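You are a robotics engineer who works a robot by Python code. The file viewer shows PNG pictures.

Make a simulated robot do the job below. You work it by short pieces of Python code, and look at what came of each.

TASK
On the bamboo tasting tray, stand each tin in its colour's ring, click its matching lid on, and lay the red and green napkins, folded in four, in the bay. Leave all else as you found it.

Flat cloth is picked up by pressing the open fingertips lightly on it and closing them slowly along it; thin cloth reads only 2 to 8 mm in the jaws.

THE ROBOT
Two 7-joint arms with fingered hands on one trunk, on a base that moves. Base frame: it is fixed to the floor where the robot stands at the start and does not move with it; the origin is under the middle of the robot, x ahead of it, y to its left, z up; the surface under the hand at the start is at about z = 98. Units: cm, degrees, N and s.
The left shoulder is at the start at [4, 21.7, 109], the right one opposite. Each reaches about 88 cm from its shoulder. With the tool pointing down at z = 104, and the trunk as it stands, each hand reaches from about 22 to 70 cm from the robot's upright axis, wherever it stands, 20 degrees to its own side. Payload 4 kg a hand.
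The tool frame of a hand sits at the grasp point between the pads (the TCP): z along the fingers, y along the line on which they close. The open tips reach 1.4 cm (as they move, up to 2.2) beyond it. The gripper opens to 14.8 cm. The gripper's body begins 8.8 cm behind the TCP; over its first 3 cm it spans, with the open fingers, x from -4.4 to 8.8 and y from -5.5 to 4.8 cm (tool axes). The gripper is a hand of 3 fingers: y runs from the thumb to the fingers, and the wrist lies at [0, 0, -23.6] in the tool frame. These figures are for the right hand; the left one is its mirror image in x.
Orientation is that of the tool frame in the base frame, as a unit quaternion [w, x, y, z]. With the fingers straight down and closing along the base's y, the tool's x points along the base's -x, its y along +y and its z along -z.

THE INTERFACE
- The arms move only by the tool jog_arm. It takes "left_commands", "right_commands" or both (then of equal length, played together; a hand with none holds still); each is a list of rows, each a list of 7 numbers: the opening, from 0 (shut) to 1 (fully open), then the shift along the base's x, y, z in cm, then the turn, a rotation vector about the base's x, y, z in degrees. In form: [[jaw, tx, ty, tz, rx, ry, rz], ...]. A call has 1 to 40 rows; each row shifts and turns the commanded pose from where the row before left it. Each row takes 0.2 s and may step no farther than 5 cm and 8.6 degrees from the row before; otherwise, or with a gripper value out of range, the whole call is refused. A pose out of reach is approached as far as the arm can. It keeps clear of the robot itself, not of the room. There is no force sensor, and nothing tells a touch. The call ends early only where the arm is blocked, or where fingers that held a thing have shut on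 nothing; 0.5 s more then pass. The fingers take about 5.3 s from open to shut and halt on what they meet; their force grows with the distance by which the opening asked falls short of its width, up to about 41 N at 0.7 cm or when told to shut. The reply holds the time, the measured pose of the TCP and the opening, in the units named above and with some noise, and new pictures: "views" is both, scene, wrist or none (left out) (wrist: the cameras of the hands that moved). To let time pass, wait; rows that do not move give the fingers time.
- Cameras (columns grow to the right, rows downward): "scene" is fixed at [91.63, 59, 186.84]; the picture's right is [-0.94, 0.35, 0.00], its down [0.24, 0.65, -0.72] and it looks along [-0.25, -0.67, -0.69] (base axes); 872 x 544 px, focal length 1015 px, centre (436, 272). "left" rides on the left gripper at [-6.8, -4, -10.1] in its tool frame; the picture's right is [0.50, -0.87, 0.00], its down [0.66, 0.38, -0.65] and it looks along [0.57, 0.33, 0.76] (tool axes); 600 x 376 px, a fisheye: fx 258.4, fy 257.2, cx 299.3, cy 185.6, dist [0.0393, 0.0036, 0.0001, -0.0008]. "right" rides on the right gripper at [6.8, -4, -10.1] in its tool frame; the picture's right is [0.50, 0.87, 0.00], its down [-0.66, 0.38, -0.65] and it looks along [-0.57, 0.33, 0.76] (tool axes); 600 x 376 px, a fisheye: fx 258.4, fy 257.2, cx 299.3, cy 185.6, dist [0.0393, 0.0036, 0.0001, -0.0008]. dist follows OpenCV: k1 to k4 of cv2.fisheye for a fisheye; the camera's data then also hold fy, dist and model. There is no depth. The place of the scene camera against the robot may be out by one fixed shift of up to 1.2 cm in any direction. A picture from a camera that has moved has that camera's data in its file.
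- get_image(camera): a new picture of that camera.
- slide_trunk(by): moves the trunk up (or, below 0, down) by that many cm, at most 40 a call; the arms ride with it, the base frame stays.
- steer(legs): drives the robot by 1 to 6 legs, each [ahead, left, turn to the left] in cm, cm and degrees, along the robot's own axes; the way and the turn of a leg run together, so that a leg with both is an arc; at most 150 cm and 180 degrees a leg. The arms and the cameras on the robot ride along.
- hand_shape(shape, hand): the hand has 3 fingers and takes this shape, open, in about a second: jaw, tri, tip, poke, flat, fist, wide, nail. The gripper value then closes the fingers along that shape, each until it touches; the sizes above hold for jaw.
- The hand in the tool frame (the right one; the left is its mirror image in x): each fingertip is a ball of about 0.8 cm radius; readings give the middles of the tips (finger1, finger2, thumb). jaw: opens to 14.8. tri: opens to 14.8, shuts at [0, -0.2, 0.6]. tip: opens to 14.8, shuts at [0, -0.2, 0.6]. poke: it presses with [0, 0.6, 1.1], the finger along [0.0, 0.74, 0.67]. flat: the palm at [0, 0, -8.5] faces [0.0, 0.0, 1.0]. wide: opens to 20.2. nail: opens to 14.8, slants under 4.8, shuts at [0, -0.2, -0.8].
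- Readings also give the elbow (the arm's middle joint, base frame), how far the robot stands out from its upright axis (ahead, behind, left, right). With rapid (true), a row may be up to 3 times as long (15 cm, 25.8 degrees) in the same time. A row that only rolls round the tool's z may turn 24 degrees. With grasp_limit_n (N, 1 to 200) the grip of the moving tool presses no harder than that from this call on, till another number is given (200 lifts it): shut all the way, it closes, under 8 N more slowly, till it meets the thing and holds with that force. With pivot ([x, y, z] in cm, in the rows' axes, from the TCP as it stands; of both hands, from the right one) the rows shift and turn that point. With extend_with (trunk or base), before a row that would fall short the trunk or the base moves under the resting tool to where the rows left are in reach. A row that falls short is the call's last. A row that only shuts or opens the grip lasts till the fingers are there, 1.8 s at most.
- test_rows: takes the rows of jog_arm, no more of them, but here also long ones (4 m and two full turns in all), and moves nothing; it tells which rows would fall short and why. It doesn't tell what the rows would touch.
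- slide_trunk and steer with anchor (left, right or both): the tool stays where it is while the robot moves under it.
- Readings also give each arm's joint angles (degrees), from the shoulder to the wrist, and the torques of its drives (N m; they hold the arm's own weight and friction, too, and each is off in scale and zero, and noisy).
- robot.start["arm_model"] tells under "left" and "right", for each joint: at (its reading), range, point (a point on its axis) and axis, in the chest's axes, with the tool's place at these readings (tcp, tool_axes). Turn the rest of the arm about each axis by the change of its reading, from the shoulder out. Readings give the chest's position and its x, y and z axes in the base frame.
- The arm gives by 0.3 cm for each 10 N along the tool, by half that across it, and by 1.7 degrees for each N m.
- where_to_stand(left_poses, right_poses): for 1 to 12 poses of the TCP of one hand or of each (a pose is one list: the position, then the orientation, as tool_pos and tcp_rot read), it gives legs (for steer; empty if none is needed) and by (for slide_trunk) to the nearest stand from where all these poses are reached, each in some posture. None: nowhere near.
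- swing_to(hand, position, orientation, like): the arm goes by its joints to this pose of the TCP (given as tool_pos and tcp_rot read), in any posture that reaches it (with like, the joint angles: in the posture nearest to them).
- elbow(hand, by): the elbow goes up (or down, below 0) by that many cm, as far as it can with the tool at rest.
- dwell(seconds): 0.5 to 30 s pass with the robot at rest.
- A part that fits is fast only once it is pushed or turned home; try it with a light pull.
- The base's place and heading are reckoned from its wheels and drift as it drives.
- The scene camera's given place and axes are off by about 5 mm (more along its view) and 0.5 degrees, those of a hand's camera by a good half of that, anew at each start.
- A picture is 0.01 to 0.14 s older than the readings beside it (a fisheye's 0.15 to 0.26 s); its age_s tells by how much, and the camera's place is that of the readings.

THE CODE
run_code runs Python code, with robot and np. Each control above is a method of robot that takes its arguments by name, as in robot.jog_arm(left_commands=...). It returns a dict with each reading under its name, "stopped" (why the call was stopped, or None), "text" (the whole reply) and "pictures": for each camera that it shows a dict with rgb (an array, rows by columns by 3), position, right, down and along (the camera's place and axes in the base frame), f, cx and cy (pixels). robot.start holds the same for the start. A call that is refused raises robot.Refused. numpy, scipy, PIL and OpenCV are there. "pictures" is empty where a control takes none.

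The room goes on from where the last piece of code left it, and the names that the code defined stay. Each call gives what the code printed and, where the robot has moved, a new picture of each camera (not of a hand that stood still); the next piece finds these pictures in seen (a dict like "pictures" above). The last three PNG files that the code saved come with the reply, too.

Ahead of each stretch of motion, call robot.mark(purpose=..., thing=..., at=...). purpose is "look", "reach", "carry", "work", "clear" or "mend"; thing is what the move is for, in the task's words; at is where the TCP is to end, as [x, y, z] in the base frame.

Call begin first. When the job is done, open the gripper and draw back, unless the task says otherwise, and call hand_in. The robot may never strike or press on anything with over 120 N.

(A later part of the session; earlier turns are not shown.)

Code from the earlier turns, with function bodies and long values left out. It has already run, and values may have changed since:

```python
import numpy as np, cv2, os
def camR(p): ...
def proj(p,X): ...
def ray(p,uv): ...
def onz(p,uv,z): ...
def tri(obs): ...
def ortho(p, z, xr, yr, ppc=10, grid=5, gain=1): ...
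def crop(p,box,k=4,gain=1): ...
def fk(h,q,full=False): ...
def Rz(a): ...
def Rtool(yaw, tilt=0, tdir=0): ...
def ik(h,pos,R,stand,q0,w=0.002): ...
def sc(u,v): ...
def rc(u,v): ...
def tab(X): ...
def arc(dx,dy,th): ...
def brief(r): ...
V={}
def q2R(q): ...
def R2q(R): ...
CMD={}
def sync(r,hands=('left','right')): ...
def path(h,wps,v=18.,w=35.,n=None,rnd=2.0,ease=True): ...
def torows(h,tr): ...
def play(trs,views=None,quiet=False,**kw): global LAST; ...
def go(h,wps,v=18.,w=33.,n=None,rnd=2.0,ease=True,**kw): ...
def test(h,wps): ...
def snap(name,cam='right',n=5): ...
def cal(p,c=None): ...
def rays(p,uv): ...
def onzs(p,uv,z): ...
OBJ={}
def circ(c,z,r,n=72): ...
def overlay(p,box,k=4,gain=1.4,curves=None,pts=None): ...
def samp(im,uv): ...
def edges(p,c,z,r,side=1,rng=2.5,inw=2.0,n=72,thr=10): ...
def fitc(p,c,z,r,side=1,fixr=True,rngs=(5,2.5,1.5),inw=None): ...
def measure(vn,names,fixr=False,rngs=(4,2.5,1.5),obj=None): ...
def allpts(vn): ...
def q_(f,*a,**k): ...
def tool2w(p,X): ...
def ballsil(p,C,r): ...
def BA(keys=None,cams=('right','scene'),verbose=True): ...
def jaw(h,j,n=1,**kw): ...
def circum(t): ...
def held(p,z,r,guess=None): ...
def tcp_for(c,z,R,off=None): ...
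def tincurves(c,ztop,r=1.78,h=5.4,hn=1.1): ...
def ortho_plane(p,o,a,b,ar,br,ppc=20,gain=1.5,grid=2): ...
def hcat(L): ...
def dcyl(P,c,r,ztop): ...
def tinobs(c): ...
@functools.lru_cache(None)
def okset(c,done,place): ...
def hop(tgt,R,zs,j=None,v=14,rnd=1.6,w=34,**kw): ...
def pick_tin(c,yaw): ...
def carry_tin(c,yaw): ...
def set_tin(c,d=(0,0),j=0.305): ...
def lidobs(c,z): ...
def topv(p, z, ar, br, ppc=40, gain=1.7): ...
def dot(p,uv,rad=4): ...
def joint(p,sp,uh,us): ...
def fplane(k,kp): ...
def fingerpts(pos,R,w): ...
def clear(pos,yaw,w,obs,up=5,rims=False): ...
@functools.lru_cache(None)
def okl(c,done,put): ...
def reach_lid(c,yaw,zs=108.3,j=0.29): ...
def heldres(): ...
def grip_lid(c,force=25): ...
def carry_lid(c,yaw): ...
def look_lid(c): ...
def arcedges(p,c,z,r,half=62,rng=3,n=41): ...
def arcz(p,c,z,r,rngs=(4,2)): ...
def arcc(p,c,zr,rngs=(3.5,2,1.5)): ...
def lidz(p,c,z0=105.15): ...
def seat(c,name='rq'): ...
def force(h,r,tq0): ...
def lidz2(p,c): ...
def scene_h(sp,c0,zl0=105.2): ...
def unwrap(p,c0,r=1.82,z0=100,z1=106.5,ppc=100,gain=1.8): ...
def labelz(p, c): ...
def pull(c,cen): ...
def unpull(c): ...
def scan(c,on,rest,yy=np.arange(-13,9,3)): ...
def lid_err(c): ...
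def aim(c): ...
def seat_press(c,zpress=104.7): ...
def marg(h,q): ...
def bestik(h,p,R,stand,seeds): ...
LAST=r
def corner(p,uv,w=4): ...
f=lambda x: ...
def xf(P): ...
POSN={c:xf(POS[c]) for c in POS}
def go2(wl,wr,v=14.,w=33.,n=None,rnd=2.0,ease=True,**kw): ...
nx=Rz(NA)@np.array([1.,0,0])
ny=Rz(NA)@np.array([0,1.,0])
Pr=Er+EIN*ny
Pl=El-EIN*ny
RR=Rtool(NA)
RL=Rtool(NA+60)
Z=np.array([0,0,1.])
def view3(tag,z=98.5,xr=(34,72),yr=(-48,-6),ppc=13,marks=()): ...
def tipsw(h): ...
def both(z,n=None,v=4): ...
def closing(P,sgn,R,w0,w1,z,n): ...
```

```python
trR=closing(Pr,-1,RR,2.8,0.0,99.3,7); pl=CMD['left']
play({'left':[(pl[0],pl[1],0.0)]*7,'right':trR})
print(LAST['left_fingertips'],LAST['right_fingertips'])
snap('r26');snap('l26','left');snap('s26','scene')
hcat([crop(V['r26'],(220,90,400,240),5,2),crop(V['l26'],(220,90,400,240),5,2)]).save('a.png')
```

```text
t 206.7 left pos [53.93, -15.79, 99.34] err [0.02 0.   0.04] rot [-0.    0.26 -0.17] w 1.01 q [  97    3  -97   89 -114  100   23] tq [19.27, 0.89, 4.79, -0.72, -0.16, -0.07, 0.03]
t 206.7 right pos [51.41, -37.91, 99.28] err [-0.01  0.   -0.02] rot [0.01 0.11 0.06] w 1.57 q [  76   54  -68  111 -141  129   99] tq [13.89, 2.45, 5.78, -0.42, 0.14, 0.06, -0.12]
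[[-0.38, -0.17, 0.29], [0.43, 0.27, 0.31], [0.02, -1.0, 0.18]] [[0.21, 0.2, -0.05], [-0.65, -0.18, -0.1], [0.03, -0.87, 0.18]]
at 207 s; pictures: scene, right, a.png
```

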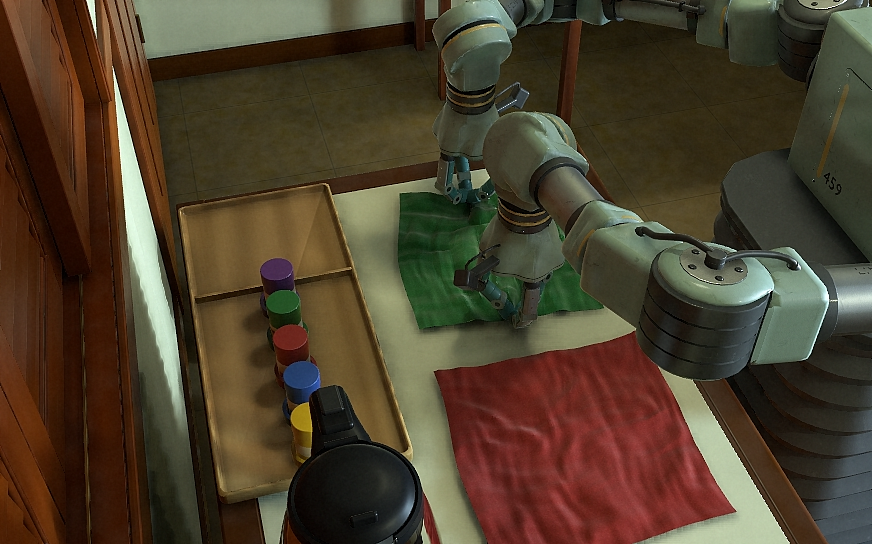

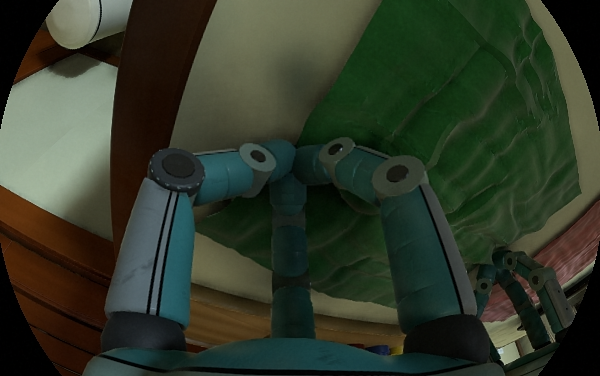

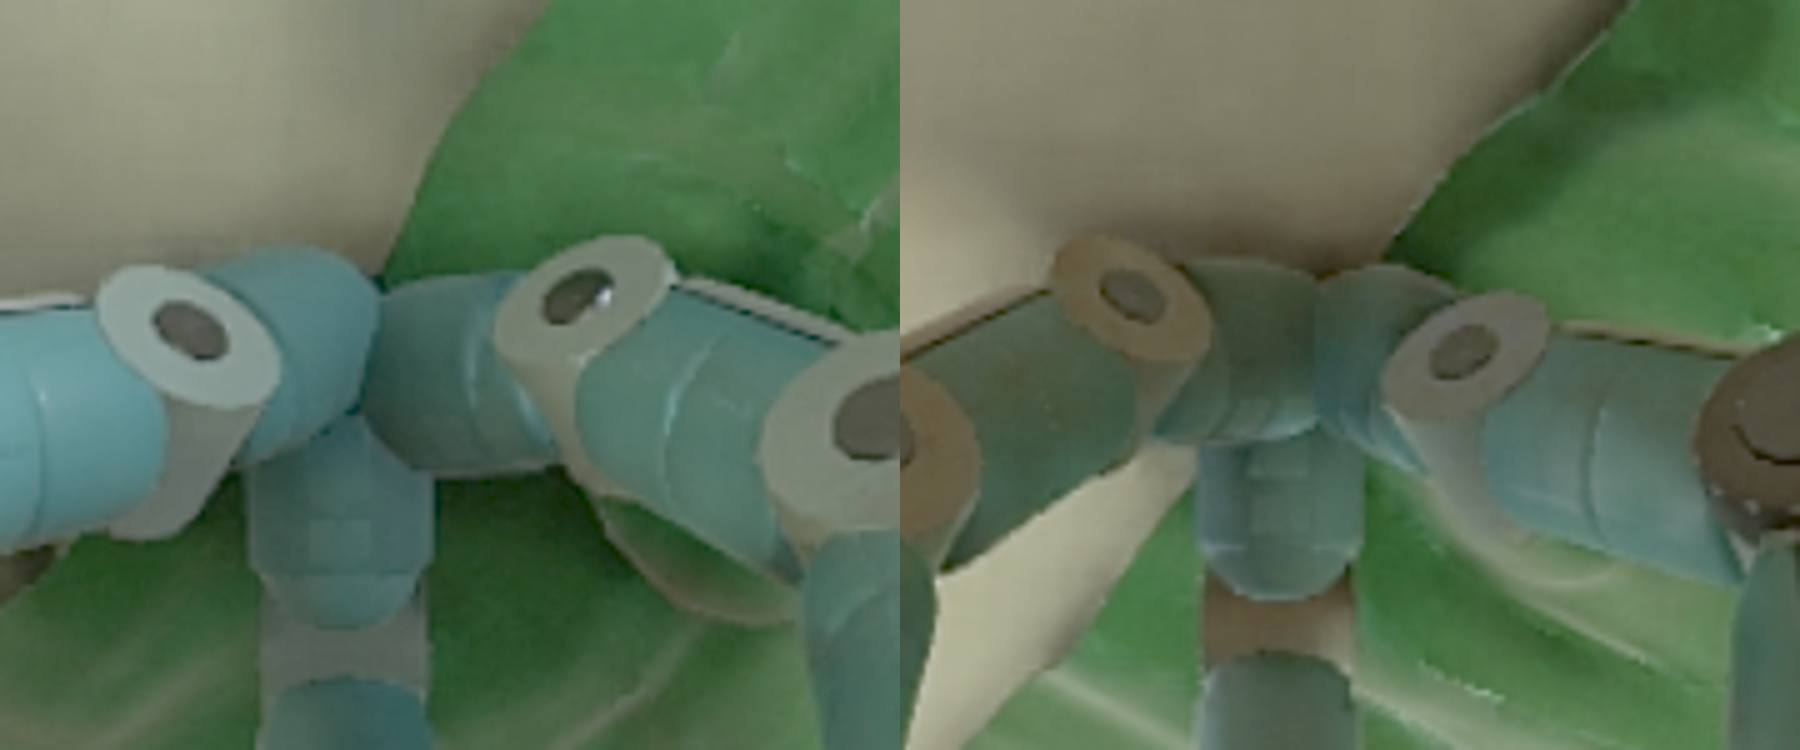

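```python
robot.mark(purpose='work',thing='green napkin',at=list(Pr+4*nx+111*Z))
pl=CMD['left'][0].copy(); pr=CMD['right'][0].copy()
go2([(pl+3.5*Z+0.3*nx,)],[(pr+3.5*Z+0.3*nx,)],v=5)
print(LAST['left_fingertips'],LAST['right_fingertips'])
snap('r27');snap('l27','left');snap('s27','scene')
crop(V['s27'],(370,140,620,360),4,1.6).save('a.png')
```

```text
t 208.3 left pos [54.18, -15.8, 102.84] err [-0.03  0.03  0.04] rot [-0.    0.26 -0.17] w 1.01 q [ 100    3  -96   88 -111  103   21] tq [19.73, 2.41, 4.54, -0.76, -0.14, -0.04, -0.02]
t 208.3 right pos [51.68, -37.88, 102.83] err [-0.04  0.07  0.03] rot [0.12 0.11 0.06] w 1.57 q [  81   53  -68  110 -140  133   97] tq [14.24, 1.43, 6.02, -0.59, 0.14, 0.19, -0.12]
[[-0.38, -0.17, 0.29], [0.43, 0.27, 0.31], [0.02, -1.0, 0.18]] [[0.21, 0.2, -0.05], [-0.65, -0.18, -0.1], [0.03, -0.87, 0.18]]
at 209 s; pictures: scene, right, left, a.png
```

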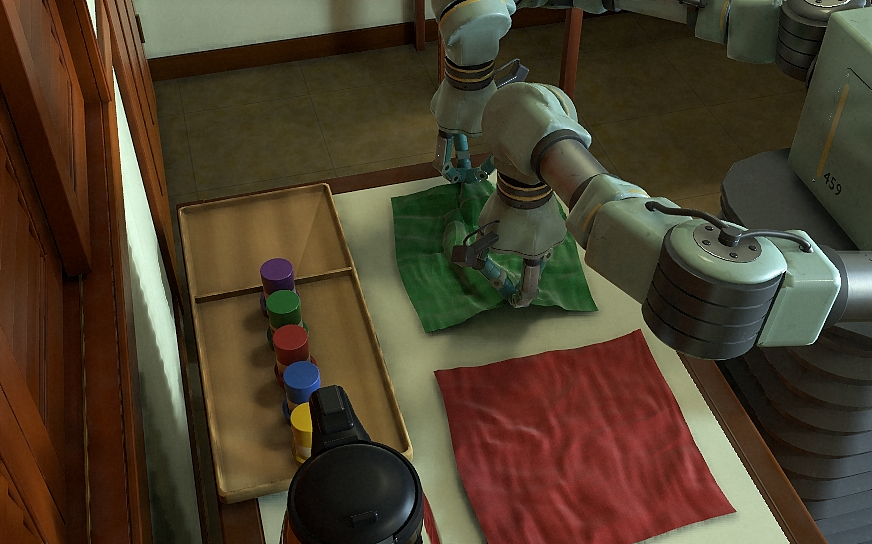

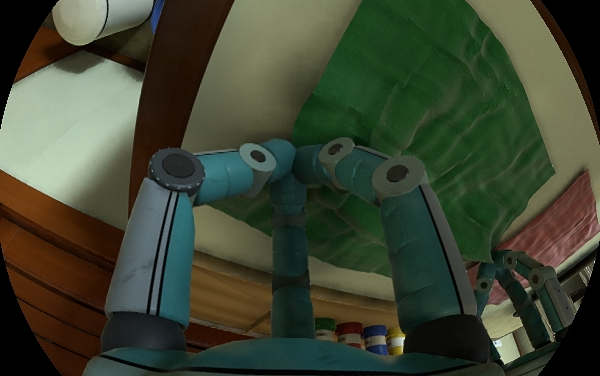

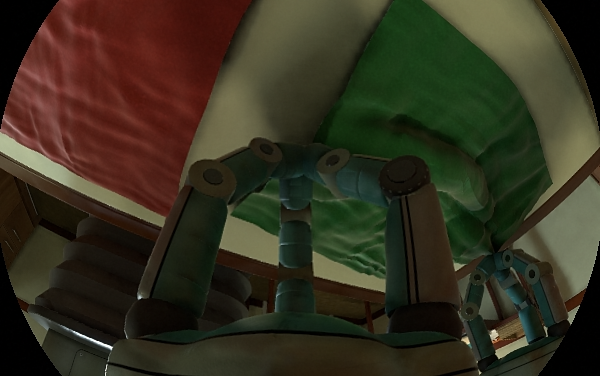

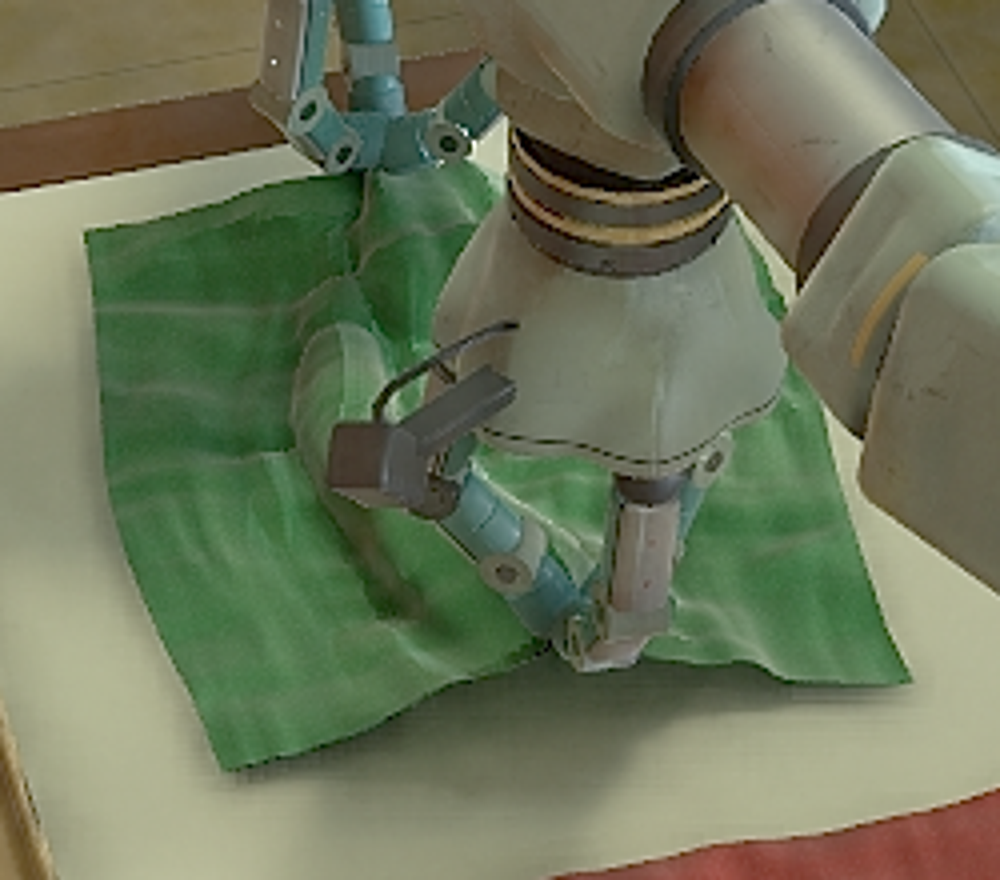

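```python
go2([(pl+13*Z+3*nx+0.4*ny,)],[(pr+13*Z+3*nx-0.4*ny,)],v=6)
snap('r28',n=2);snap('l28','left',n=2);snap('s28','scene',n=2)
crop(V['s28'],(350,80,620,360),4,1.6).save('a.png')
```

```text
t 211.3 left pos [56.93, -15.75, 112.34] err [-0.01 -0.01  0.04] rot [-0.    0.26 -0.17] w 1.01 q [ 111    1  -95   76 -105  111    7] tq [19.9, 2.87, 4.51, -2.25, -0.12, 0.02, 0.04]
t 211.3 right pos [54.28, -38.65, 112.28] err [-0.07  0.   -0.02] rot [0.12 0.11 0.06] w 1.57 q [ 100   50  -78   98 -134  139   88] tq [15.01, -0.62, 6.24, -0.94, 0.11, 0.12, -0.08]
at 212 s; pictures: scene, right, left, a.png
```

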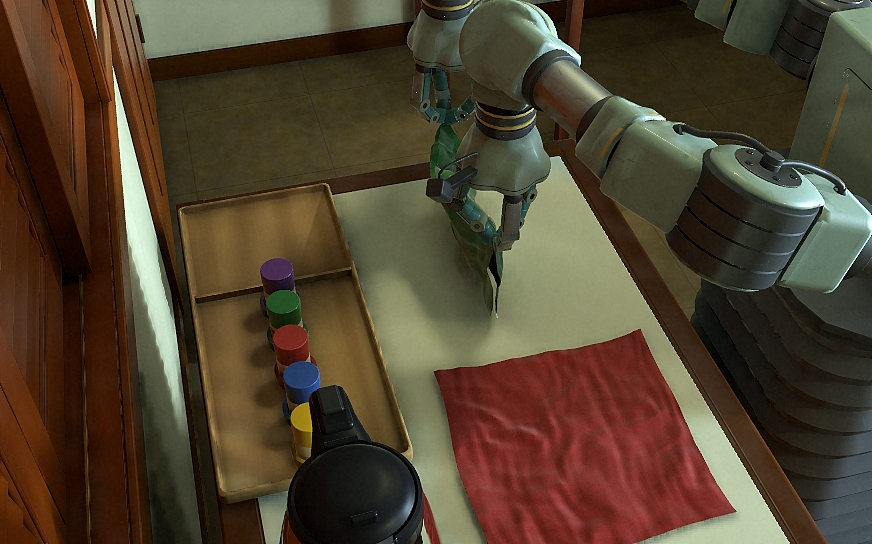

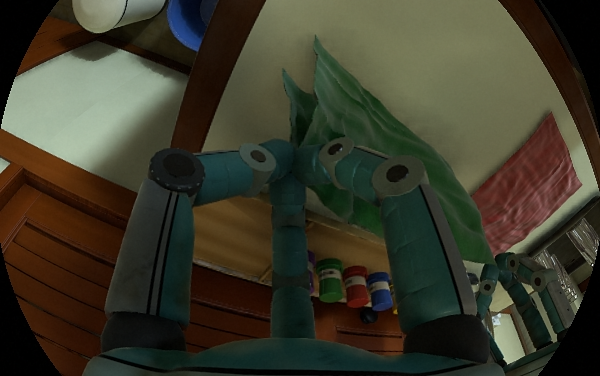

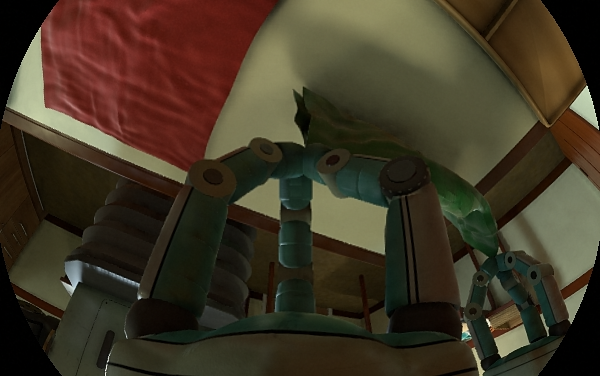

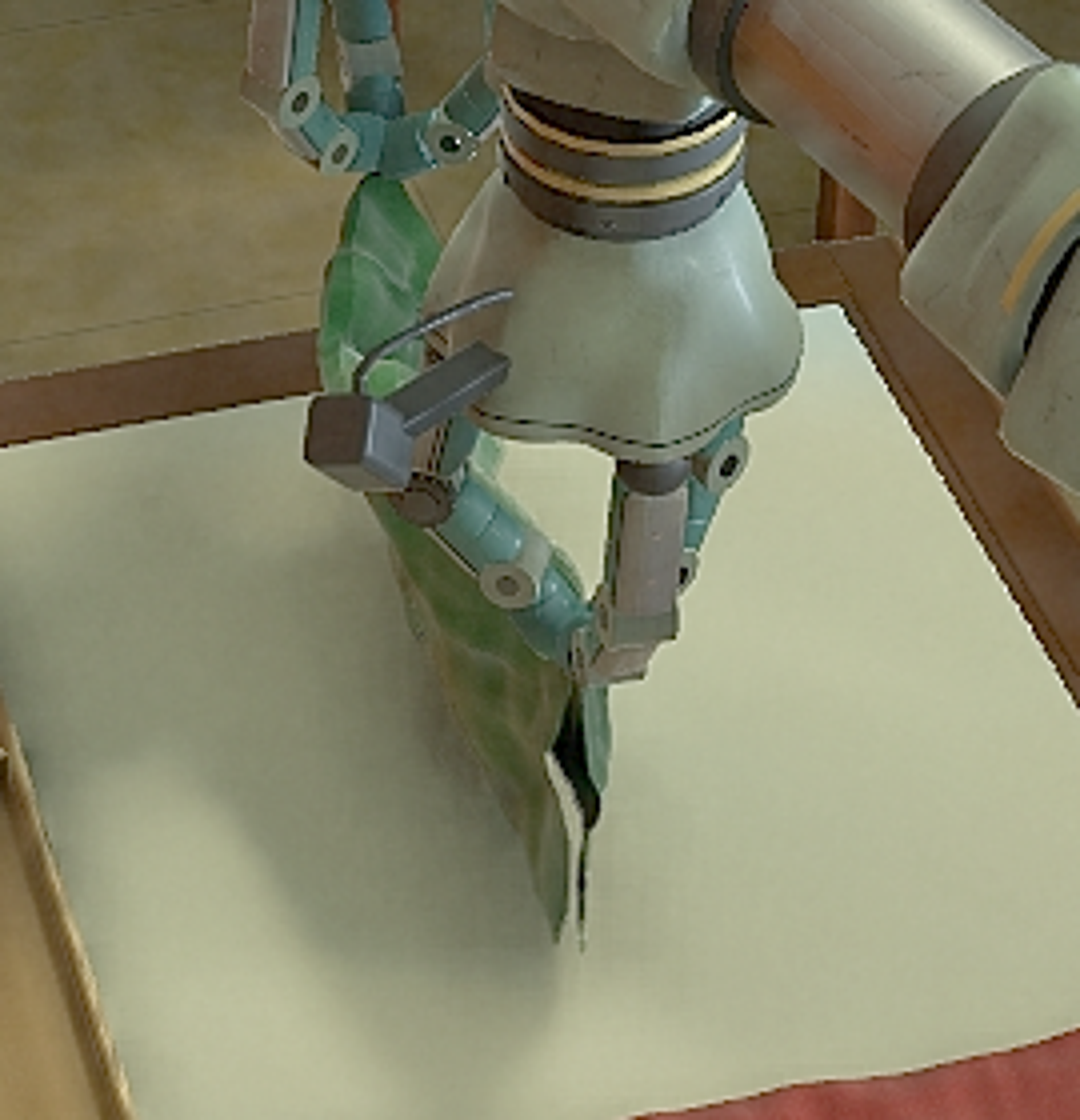

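```python
snap('r28',n=4);snap('l28','left',n=4);snap('s28','scene',n=4)
o=np.r_[CMD['right'][0][:2],0]
hcat([ortho_plane(V['r28'],o-0.8*nx,ny,Z,(-4,28),(96,116),24,2),ortho_plane(V['l28'],o+0.8*nx,ny,Z,(-4,28),(96,116),24,2)]).save('a.png')
print(tri([(cal(V['l28']),(303,87)),(cal(V['s28']),(350+557/4,80+942/4))]),tri([(cal(V['l28']),(293,88)),(cal(V['s28']),(350+583/4,80+950/4))]))
hcat([crop(V['r28'],(260,20,520,290),3,1.8),crop(V['l28'],(270,60,530,290),3,2)]).save('b.png')
```

```text
(array([ 57.5, -16. , 100.1]), [np.float64(0.22528031674735224), np.float64(0.22528031674735183)]) (array([ 57.1 , -15.18, 100.4 ]), [np.float64(0.1659288959652672), np.float64(0.16592889596524563)])
at 213 s; pictures: a.png, b.png
```

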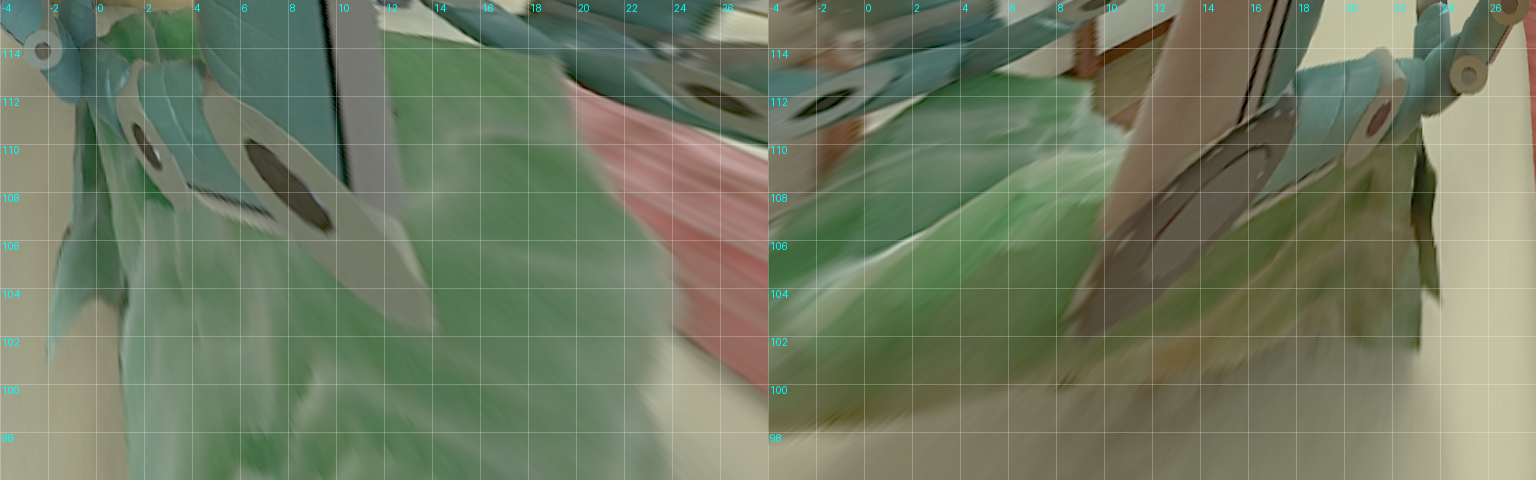

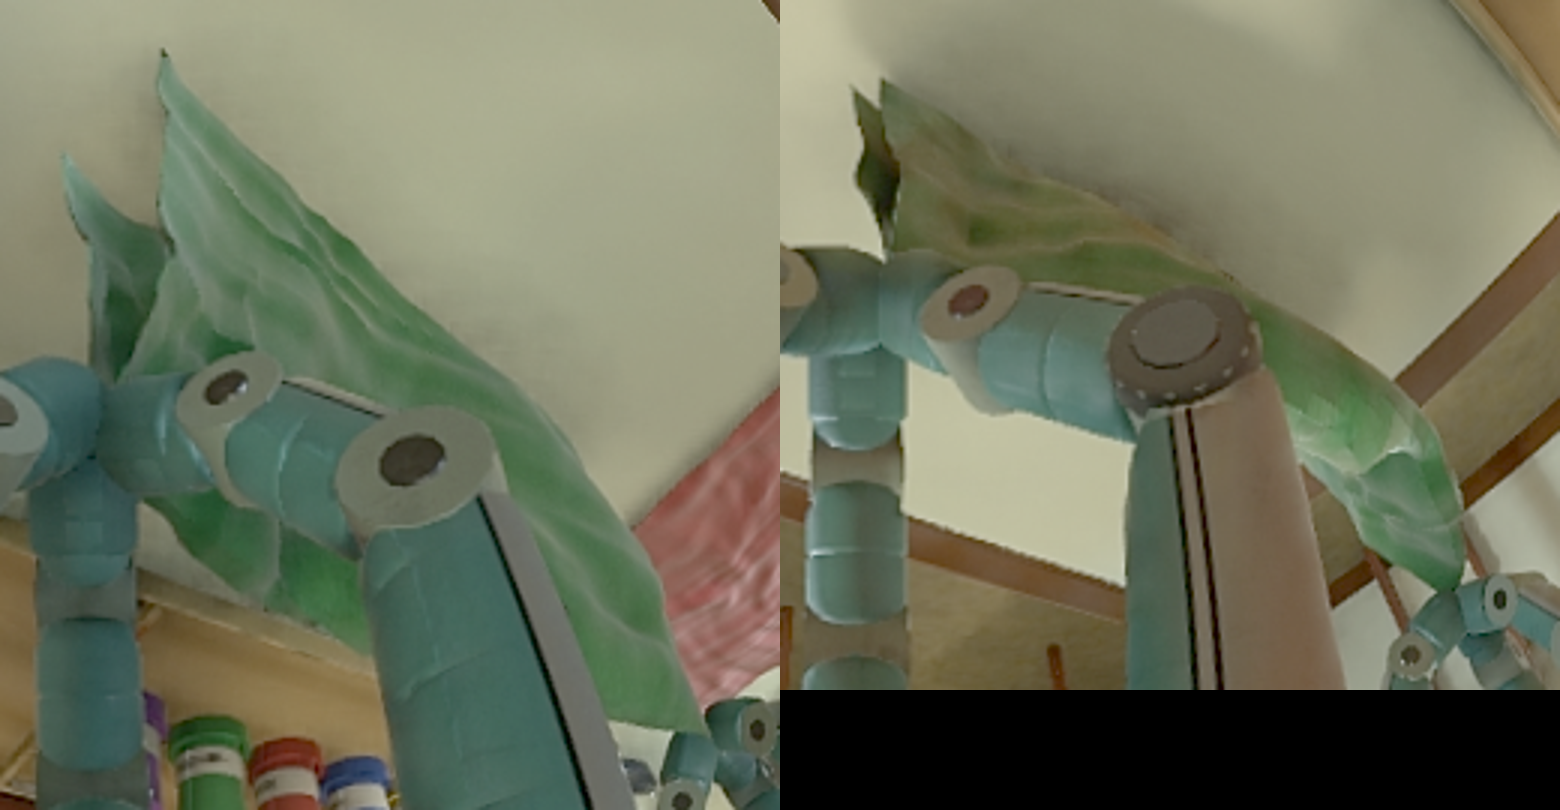

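```python
go2([(pl+13.3*Z+3.5*nx+1.1*ny,)],[(pr+13.3*Z+3.5*nx-1.1*ny,)],n=3)
snap('r29',n=3);snap('l29','left',n=3);snap('s29','scene',n=3)
hcat([crop(V['r29'],(260,20,520,290),3,1.8),crop(V['l29'],(270,60,530,290),3,2)]).save('b.png')
crop(V['s29'],(380,80,560,340),4,1.6).save('a.png')
```

```text
t 213.5 left pos [57.53, -15.09, 112.64] err [0.01 0.01 0.04] rot [-0.    0.26 -0.17] w 1.01 q [ 111    2  -95   76 -105  111    6] tq [19.88, 4.13, 4.12, -2.64, -0.09, 0.03, -0.02]
t 213.5 right pos [54.67, -39.36, 112.58] err [-0.1   0.05 -0.02] rot [0.12 0.11 0.06] w 1.57 q [ 100   50  -79   96 -134  139   86] tq [15.01, -0.77, 5.92, -1.54, 0.14, 0.19, -0.14]
at 215 s; pictures: scene, right, left, b.png, a.png
```

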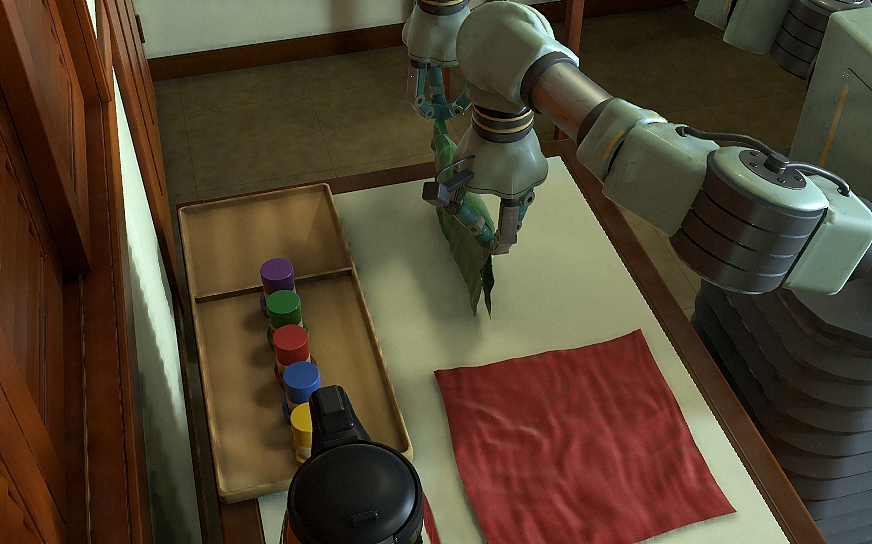

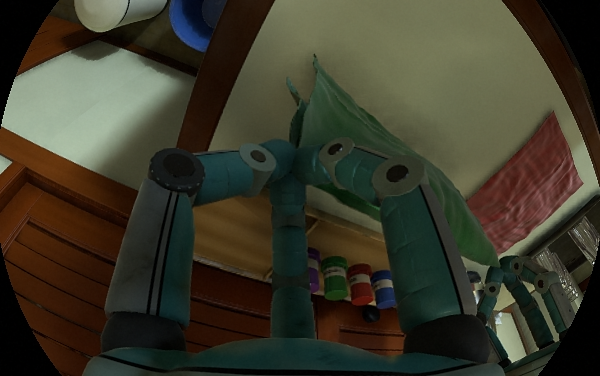

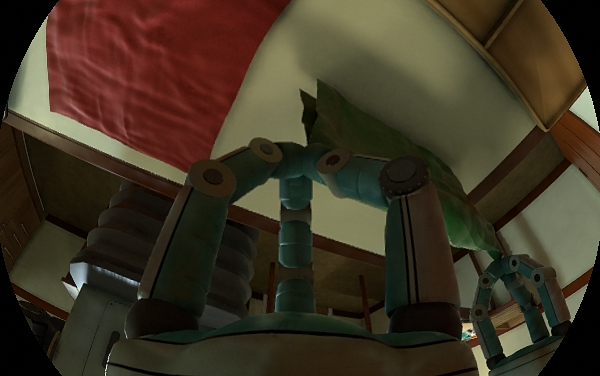

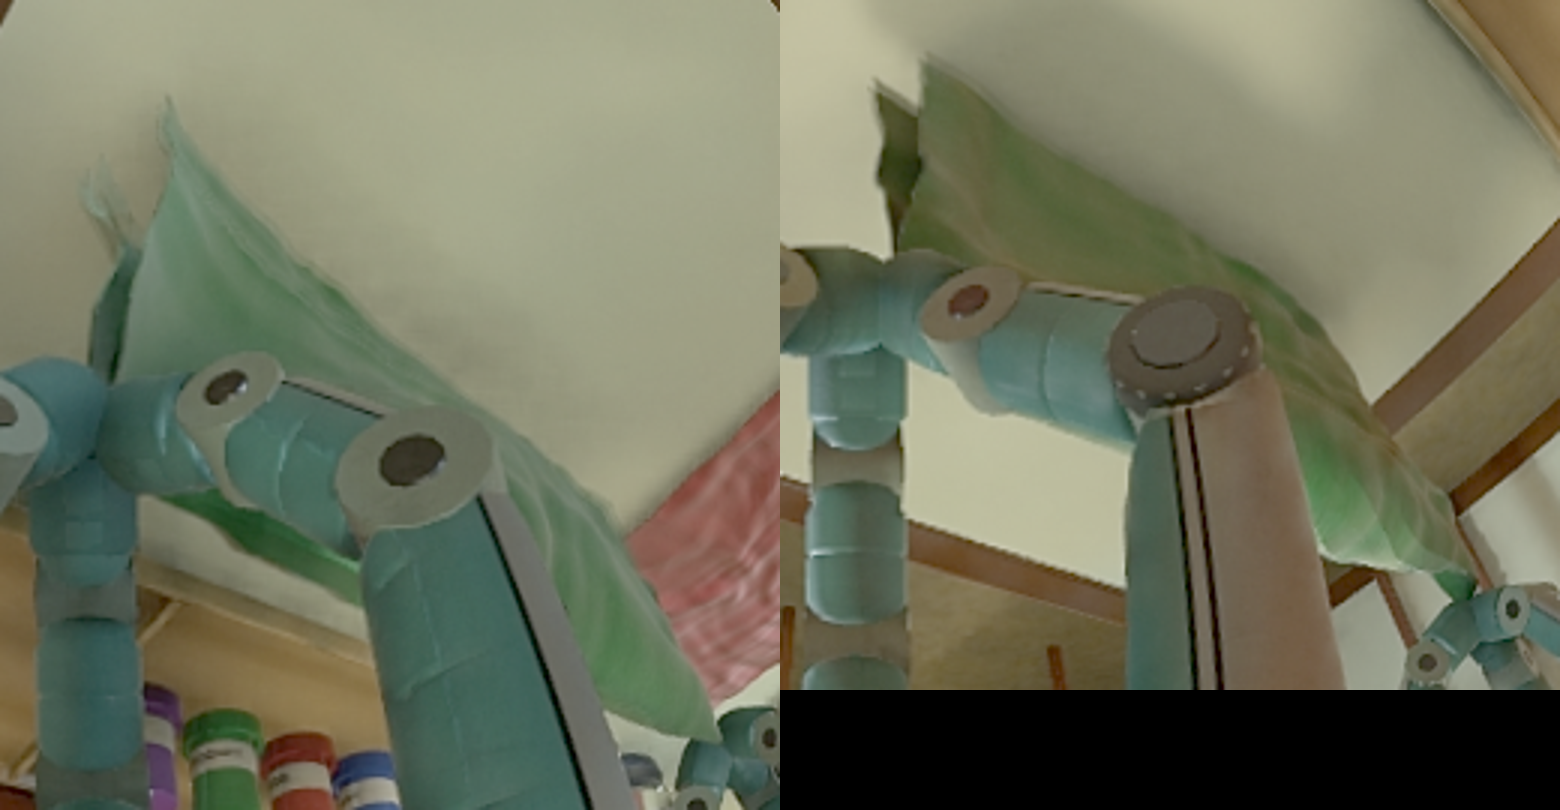

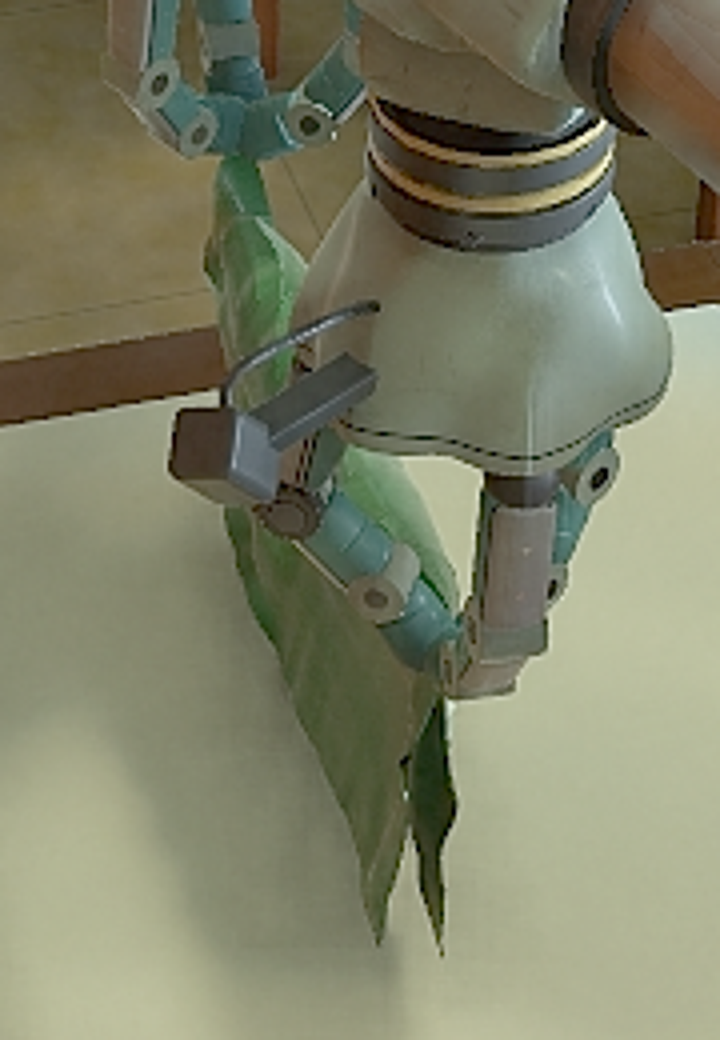

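```python
TH=-5.8; ey=Rz(TH)@np.array([0,1.,0]); ex=Rz(TH)@np.array([1.,0,0])
O_=np.r_[xf(OBJ['lg']),0]; print(O_)
ortho_plane(V['s29'],O_+[0,0,100],-ey,ex,(-6,24),(-7,20),30,1.4,2).save('a.png')
def B(a,b,z): return O_-a*ey+b*ex+z*Z
SL=[[100,4,-96,90,-112,103,22],[110,0,-100,50,-100,80,0]]; SR=[[80,56,-68,110,-139,132,95],[104,15,-105,37,-106,81,90]]
for stand in [(7.2,-19,-5.8,122),(6.7,-24,-5.8,122),(7.2,-19,-11,122),(6.7,-24,-10,122)]:
    print(stand)
    for h,p,R,nm in [('left',B(5.6,12.5,112),Rtool(53,48,-25),'Lhang'),('right',B(17.6,12.5,112),Rtool(-7,40,0),'Rhang'),('left',B(5.6,0,101),Rtool(53,20,-25),'Lend'),('right',B(17.6,0,101),Rtool(-7,15,5),'Rend'),
       ('right',(53.6,-9.5,99.5),Rtool(-7),'rR'),('right',(54,-9,112),Rtool(-7),'rRup'),('left',(56.5,15,99.5),Rtool(53),'rL'),('left',(40,-25,100),Rtool(143),'Lnear'),('right',(64,-28,100),Rtool(83),'Rfar'),('left',(39,-37,112),Rtool(143),'Lnearup'),('right',(63,-40,112),Rtool(83),'Rfarup')]:
        print('  ',nm,np.round(p),bestik(h,p,R,stand,SL if h=='left' else SR))
```

```text
[ 74.15 -26.68   0.  ]
(7.2, -19, -5.8, 122)
   Lhang [ 86. -34. 112.] [  96   -8  -92   31 -119   57   -2] e0.0 m15 elz126
   Rhang [ 85. -45. 112.] [ 101   19 -101   48 -113   65  107] e0.0 m42 elz128
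   Lend [ 74. -32. 101.] [  94   -4  -98   48 -117   83   -1] e0.0 m19 elz124
   Rend [ 72. -44. 101.] [  99   25 -107   66 -108   82  108] e0.0 m40 elz127
   rR [ 54. -10. 100.] [ 100   -9 -102   77 -105   94  146] e0.0 m14 elz128
   rRup [ 54  -9 112] [114 -11 -99  69 -96 104 135] e0.0 m12 elz136
   rL [ 56.  15. 100.] [ 105   64 -109  104 -116  100  -24] e0.0 m38 elz126
   Lnear [ 40 -25 100] [  91    9  -89  120 -123  110  135] e0.0 m24 elz123
   Rfar [ 64 -28 100] [ 102    9 -111   70  -98   92   30] e0.0 m32 elz129
   Lnearup [ 39 -37 112] [120  -9 -96  94 -89  94 129] e0.0 m14 elz140
   Rfarup [ 63 -40 112] [ 102   25  -86   73 -127  127    5] e0.0 m37 elz130
(6.7, -24, -5.8, 122)
   Lhang [ 86. -34. 112.] [  96    2  -91   43 -122   58    2] e0.0 m25 elz126
   Rhang [ 85. -45. 112.] [ 101   14 -101   46 -114   66  111] e0.0 m37 elz129
   Lend [ 74. -32. 101.] [  94    4  -98   58 -118   83    0] e0.0 m27 elz125
   Rend [ 72. -44. 101.] [  99   20 -106   65 -108   82  112] e0.0 m41 elz127
   rR [ 54. -10. 100.] [ 100  -18 -103   64 -103   96  142] e0.0 m5 elz127
   rRup [ 54  -9 112] [ 113  -20 -100   55  -96  107  130] e0.0 m3 elz135
   rL [ 56.  15. 100.] [ 106   68 -110   98 -116  102  -34] e0.0 m37 elz126
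   Lnear [ 40 -25 100] [  92   17  -89  127 -123  110  133] e0.0 m17 elz123
   Rfar [ 64 -28 100] [  88    3  -84   63 -133  116   22] e0.0 m26 elz122
   Lnearup [ 39 -37 112] [120  -2 -96 103 -89  93 131] e0.0 m21 elz140
   Rfarup [ 63 -40 112] [ 101   18  -85   70 -127  127    9] e0.0 m37 elz130
(7.2, -19, -11, 122)
   Lhang [ 86. -34. 112.] [  96    4  -93   46 -126   60    9] e0.0 m27 elz126
   Rhang [ 85. -45. 112.] [  99    8  -99   35 -107   64   98] e0.0 m31 elz128
   Lend [ 74. -32. 101.] [  94    5  -98   58 -119   84    5] e0.0 m28 elz125
   Rend [ 72. -44. 101.] [  98   17 -106   58 -106   82  103] e0.0 m40 elz126
   rR [ 54. -10. 100.] [ 100  -16 -102   71 -104   95  142] e0.0 m7 elz128
   rRup [ 54  -9 112] [114 -17 -99  62 -95 105 130] e0.0 m6 elz136
   rL [ 56.  15. 100.] [ 106   73 -108  108 -119  104  -24] e0.0 m36 elz125
   Lnear [ 40 -25 100] [  90   14  -88  124 -125  112  138] e0.0 m20 elz123
   Rfar [ 64 -28 100] [  89    3  -84   62 -132  116   17] e0.0 m26 elz122
   Lnearup [ 39 -37 112] [119  -4 -96  98 -90  94 133] e0.0 m19 elz140
   Rfarup [ 63 -40 112] [ 102   16  -86   66 -127  126    2] e0.0 m37 elz130
(6.7, -24, -10, 122)
   Lhang [ 86. -34. 112.] [  96   10  -92   53 -126   60    8] e0.0 m33 elz126
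   Rhang [ 85. -45. 112.] [ 100    5 -100   35 -109   65  104] e0.0 m28 elz128
   Lend [ 74. -32. 101.] [  95   11  -98   64 -119   83    5] e0.0 m34 elz125
   Rend [ 72. -44. 101.] [  98   13 -106   58 -107   82  108] e0.0 m36 elz127
   rR [ 54. -10. 100.] [  91  -21  -90   62 -123  108  136] e0.6 m2 elz123
   rRup [ 54  -9 112] [ 109  -21  -90   57 -108  110  130] e1.3 m2 elz133
   rL [ 56.  15. 100.] [ 106   75 -108  102 -120  105  -34] e0.0 m39 elz125
   Lnear [ 40 -25 100] [  91   21  -88  130 -124  111  136] e0.0 m14 elz123
   Rfar [ 64 -28 100] [  89   -4  -84   56 -133  116   18] e0.0 m19 elz122
   Lnearup [ 39 -37 112] [120   2 -96 106 -90  93 135] e0.0 m25 elz140
   Rfarup [ 63 -40 112] [ 101   12  -85   64 -127  127    6] e0.0 m35 elz130
at 215 s; pictures: a.png
```

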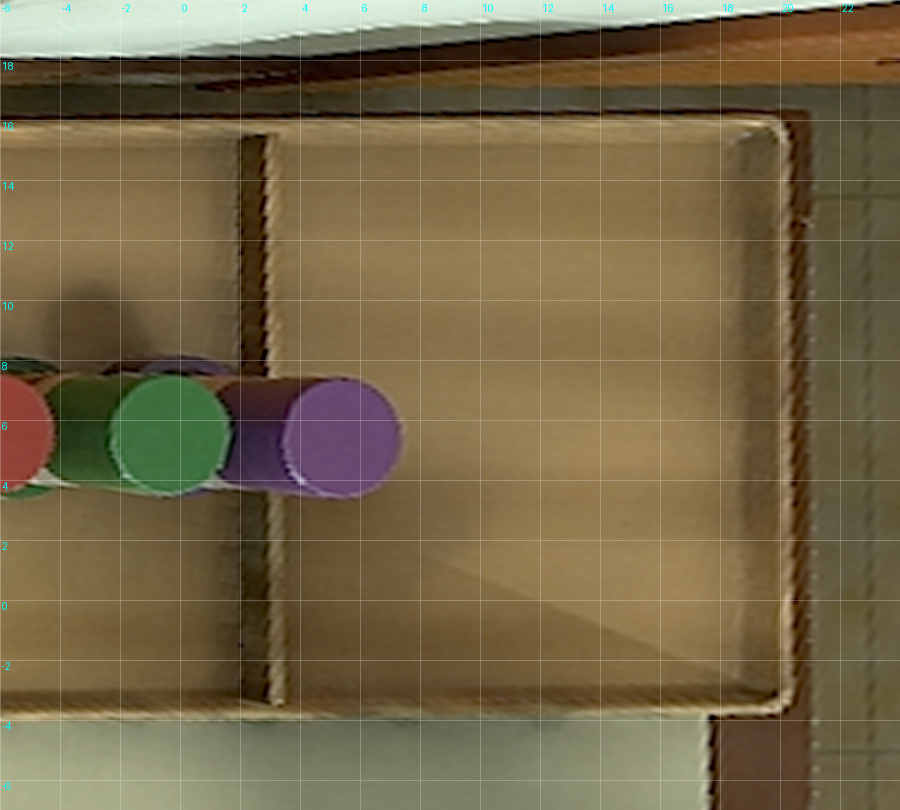

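```python
robot.mark(purpose='carry',thing='green napkin',at=[53.2,-54.3,112.6])
PRE={h:(np.array(LAST[h+'_tool_pos']),q2R(LAST[h+'_tcp_rot'])) for h in ('left','right')}
r=robot.steer(legs=[[0,-15,0]]); LAST=r; brief(r); print(r.get('cut short'))
sync(r)
snap('r30',n=3);snap('l30','left',n=3);snap('s30','scene',n=3)
overlay(V['r30'],(200,120,520,376),3,1.6,curves=[circ(POSN[c],105.14,1.85) for c in POSN]).save('a.png')
```

```text
stopped None; time 216.8; right_tool_pos [53.19, -54.59, 112.61]; right_tcp_rot [-0.001, 0.057, 0.998, 0.0]; right_width 1.57; right_joint angles [100.4, 50.0, -78.6, 96.4, -134.0, 138.8, 86.2]; left_tool_pos [56.03, -30.3, 112.65]; left_tcp_rot [-0.002, -0.449, 0.894, 0.001]; left_width 1.01; left_joint angles [110.9, 2.2, -95.2, 75.5, -104.7, 110.9, 5.6]; robot x, y, heading [7.2, -19.95, -5.9]; chest position [7.6, -19.81, 122.01]; 
None
at 217 s; pictures: scene, right, left, a.png
```

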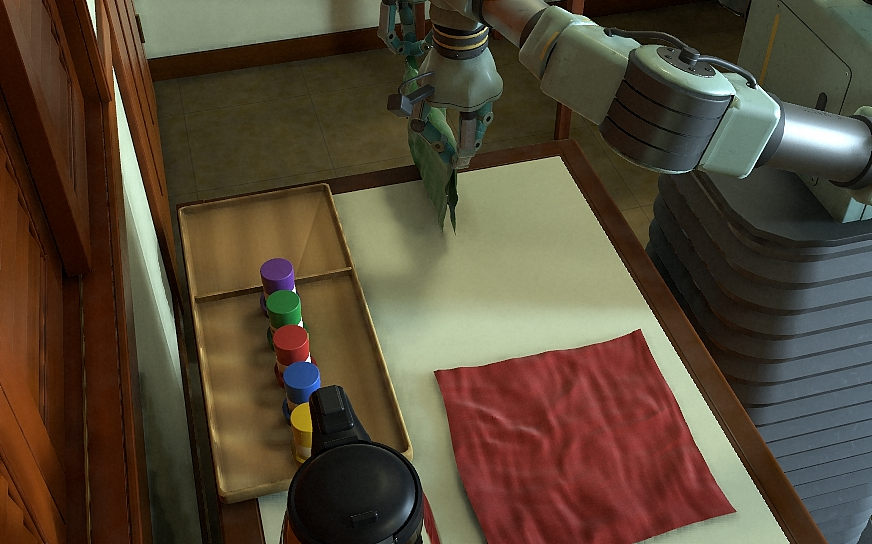

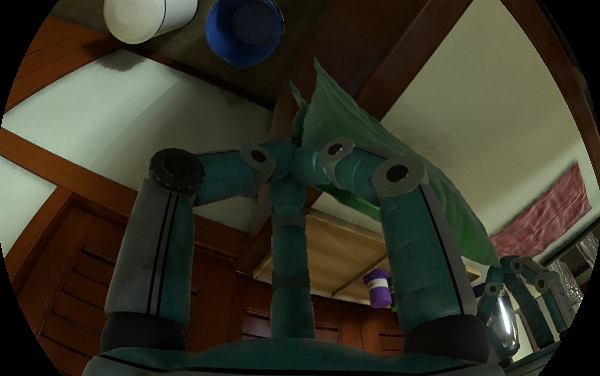

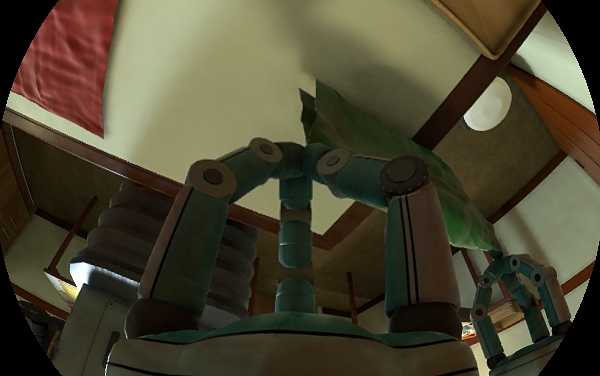

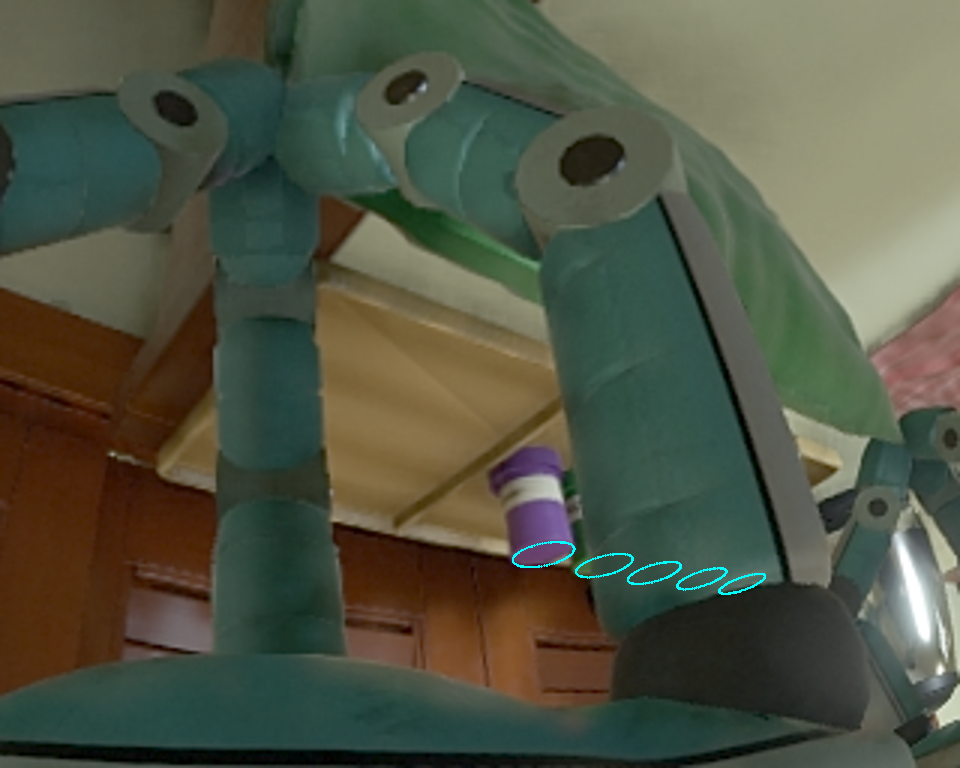

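```python
def rigid(keys,n):
    """keys: list of (centre xyz, turn deg, extra half-gap); both hands keep their places relative to the centre"""
    pl,Rl,jl=CMD['left']; pr,Rr_,jr=CMD['right']; c0=(pl+pr)/2; u=(pl-pr)/np.linalg.norm(pl-pr)
    X=np.array([np.r_[c0,0,0]]+[np.r_[k[0],k[1],k[2]] for k in keys])
    seg=np.maximum(np.linalg.norm(np.diff(X[:,:3],axis=0),axis=1)/7,np.abs(np.diff(X[:,3]))/28); T=np.r_[0,np.cumsum(seg)]
    tt=np.linspace(0,T[-1],400); D=np.array([np.interp(tt,T,X[:,k]) for k in range(5)]).T
    w=int(400*0.35/T[-1]); Dp=np.vstack([2*D[0]-D[w:0:-1],D,2*D[-1]-D[-2:-w-2:-1]]); ker=np.hanning(2*w+1);ker/=ker.sum()
    D=np.array([np.convolve(Dp[:,k],ker,'valid') for k in range(5)]).T
    s_=np.arange(1,n+1)/n; a=0.15; vm=1/(1-a); s_=np.where(s_<a,vm*s_**2/(2*a),np.where(s_>1-a,1-vm*(1-s_)**2/(2*a),vm*(s_-a/2)))
    Y=np.array([np.interp(s_*T[-1],tt,D[:,k]) for k in range(5)]).T
    return {'left':[(y[:3]+Rz(y[3])@(pl-c0+y[4]*u),Rz(y[3])@Rl,jl) for y in Y],'right':[(y[:3]+Rz(y[3])@(pr-c0-y[4]*u),Rz(y[3])@Rr_,jr) for y in Y]}
CMD['left'][2]=0.0;CMD['right'][2]=0.0
c1=np.array([52.0,-39.0,0])
tr=rigid([(c1+112.6*Z,90,0),(c1+1.5*ey+110.3*Z,90,0),(c1+13.3*ey+101*Z,90,0),(c1+15.3*ey+100.5*Z,90,0)],36)
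print(robot.test_rows(left_commands=torows('left',tr['left']),right_commands=torows('right',tr['right']))['text'])
robot.mark(purpose='carry',thing='green napkin',at=list(tr['right'][-1][0]))
play(tr)
snap('r31',n=3);snap('l31','left',n=3);snap('s31','scene',n=3)
view3('31',98.6,(34,72),(-48,-10)).save('a.png')
```

```text
every row is in reach
left fingertips at the last pose, as now bent (base frame): [[41.1, -22.1, 100.2], [41.5, -23.0, 100.2], [41.9, -21.7, 100.3]]
right fingertips at the last pose, as now bent (base frame): [[65.4, -25.5, 100.5], [65.9, -24.7, 100.6], [66.5, -25.4, 100.3]]
t 219.9 left pos [46.53, -30.9, 112.66] err [ 5.13 -8.54 12.14] rot [  0.13  -0.07 -48.88] w 1.01 q [ 109    3  -86   96 -108  113   66] tq [16.93, 2.53, 4.95, -2.0, -0.09, 0.06, 0.06]
t 219.9 right pos [60.31, -51.08, 112.59] err [ -5.38 -25.88  12.11] rot [  0.2    0.19 -48.91] w 0.0 q [ 104   38  -87   79 -128  130   45] tq [16.74, -1.95, 6.24, -1.42, 0.17, -0.01, -0.1]
STOPPED stopped in row 11 (right hand): the held thing left the tool; the commanded pose is now the measured one
time: 219.9
left_tool_pos: [46.53, -30.9, 112.66]
left_tcp_rot: [0.001, 0.734, -0.679, 0.0]
left_width: 1.01
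left_shape: jaw
left_fingertips: [[-0.45, -0.11, 0.27], [0.43, 0.27, 0.31], [0.08, -0.9, 0.18]]
left_joint angles: [109.1, 3.3, -86.4, 95.6, -107.8, 112.9, 66.3]
left_joint torques: [16.93, 2.53, 4.95, -2.0, -0.09, 0.06, 0.06]
left_elbow: [47.4, -2.8, 134.3]
right_tool_pos: [60.31, -51.08, 112.59]
right_tcp_rot: [-0.001, -0.297, 0.955, 0.002]
right_width: 0.0
right_shape: jaw
right_fingertips: [[0.66, 0.37, 0.69], [-0.72, 0.41, 0.73], [-0.09, -0.84, 0.72]]
right_joint angles: [104.1, 38.1, -87.2, 79.1, -127.9, 129.7, 45.4]
right_joint torques: [16.74, -1.95, 6.24, -1.42, 0.17, -0.01, -0.1]
right_elbow: [36.3, -64.6, 129.7]
left joints allow a turn about the tool's z of: [240.0, -130.0]
right joints allow a turn about the tool's z of: [150.0, -220.0]
trunk travel left (down, up): [-39.1, 11.4]
robot x, y, heading: [7.2, -19.94, -5.9]
stands out: [62.0, 28.0, 28.0, 49.0]
chest position: [7.61, -19.86, 122.01]
chest axes: [[0.9951, -0.0991, -0.005], [0.0992, 0.9951, 0.0013], [0.0049, -0.0017, 1.0]]
stopped in row 11 (right hand): the held thing left the tool; the commanded pose is now the measured one
Traceback (most recent call last):
  File "code78", line 18, in <module>
    play(tr)
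    ~~~~^^^^
  File "code10", line 48, in play
    if r['stopped']: print('STOPPED',r['stopped']); print(r['text']); raise RuntimeError('stopped')
                                                                      ^^^^^^^^^^^^^^^^^^^^^^^^^^^^^
RuntimeError: stopped
at 220 s; pictures: scene, right, left
```

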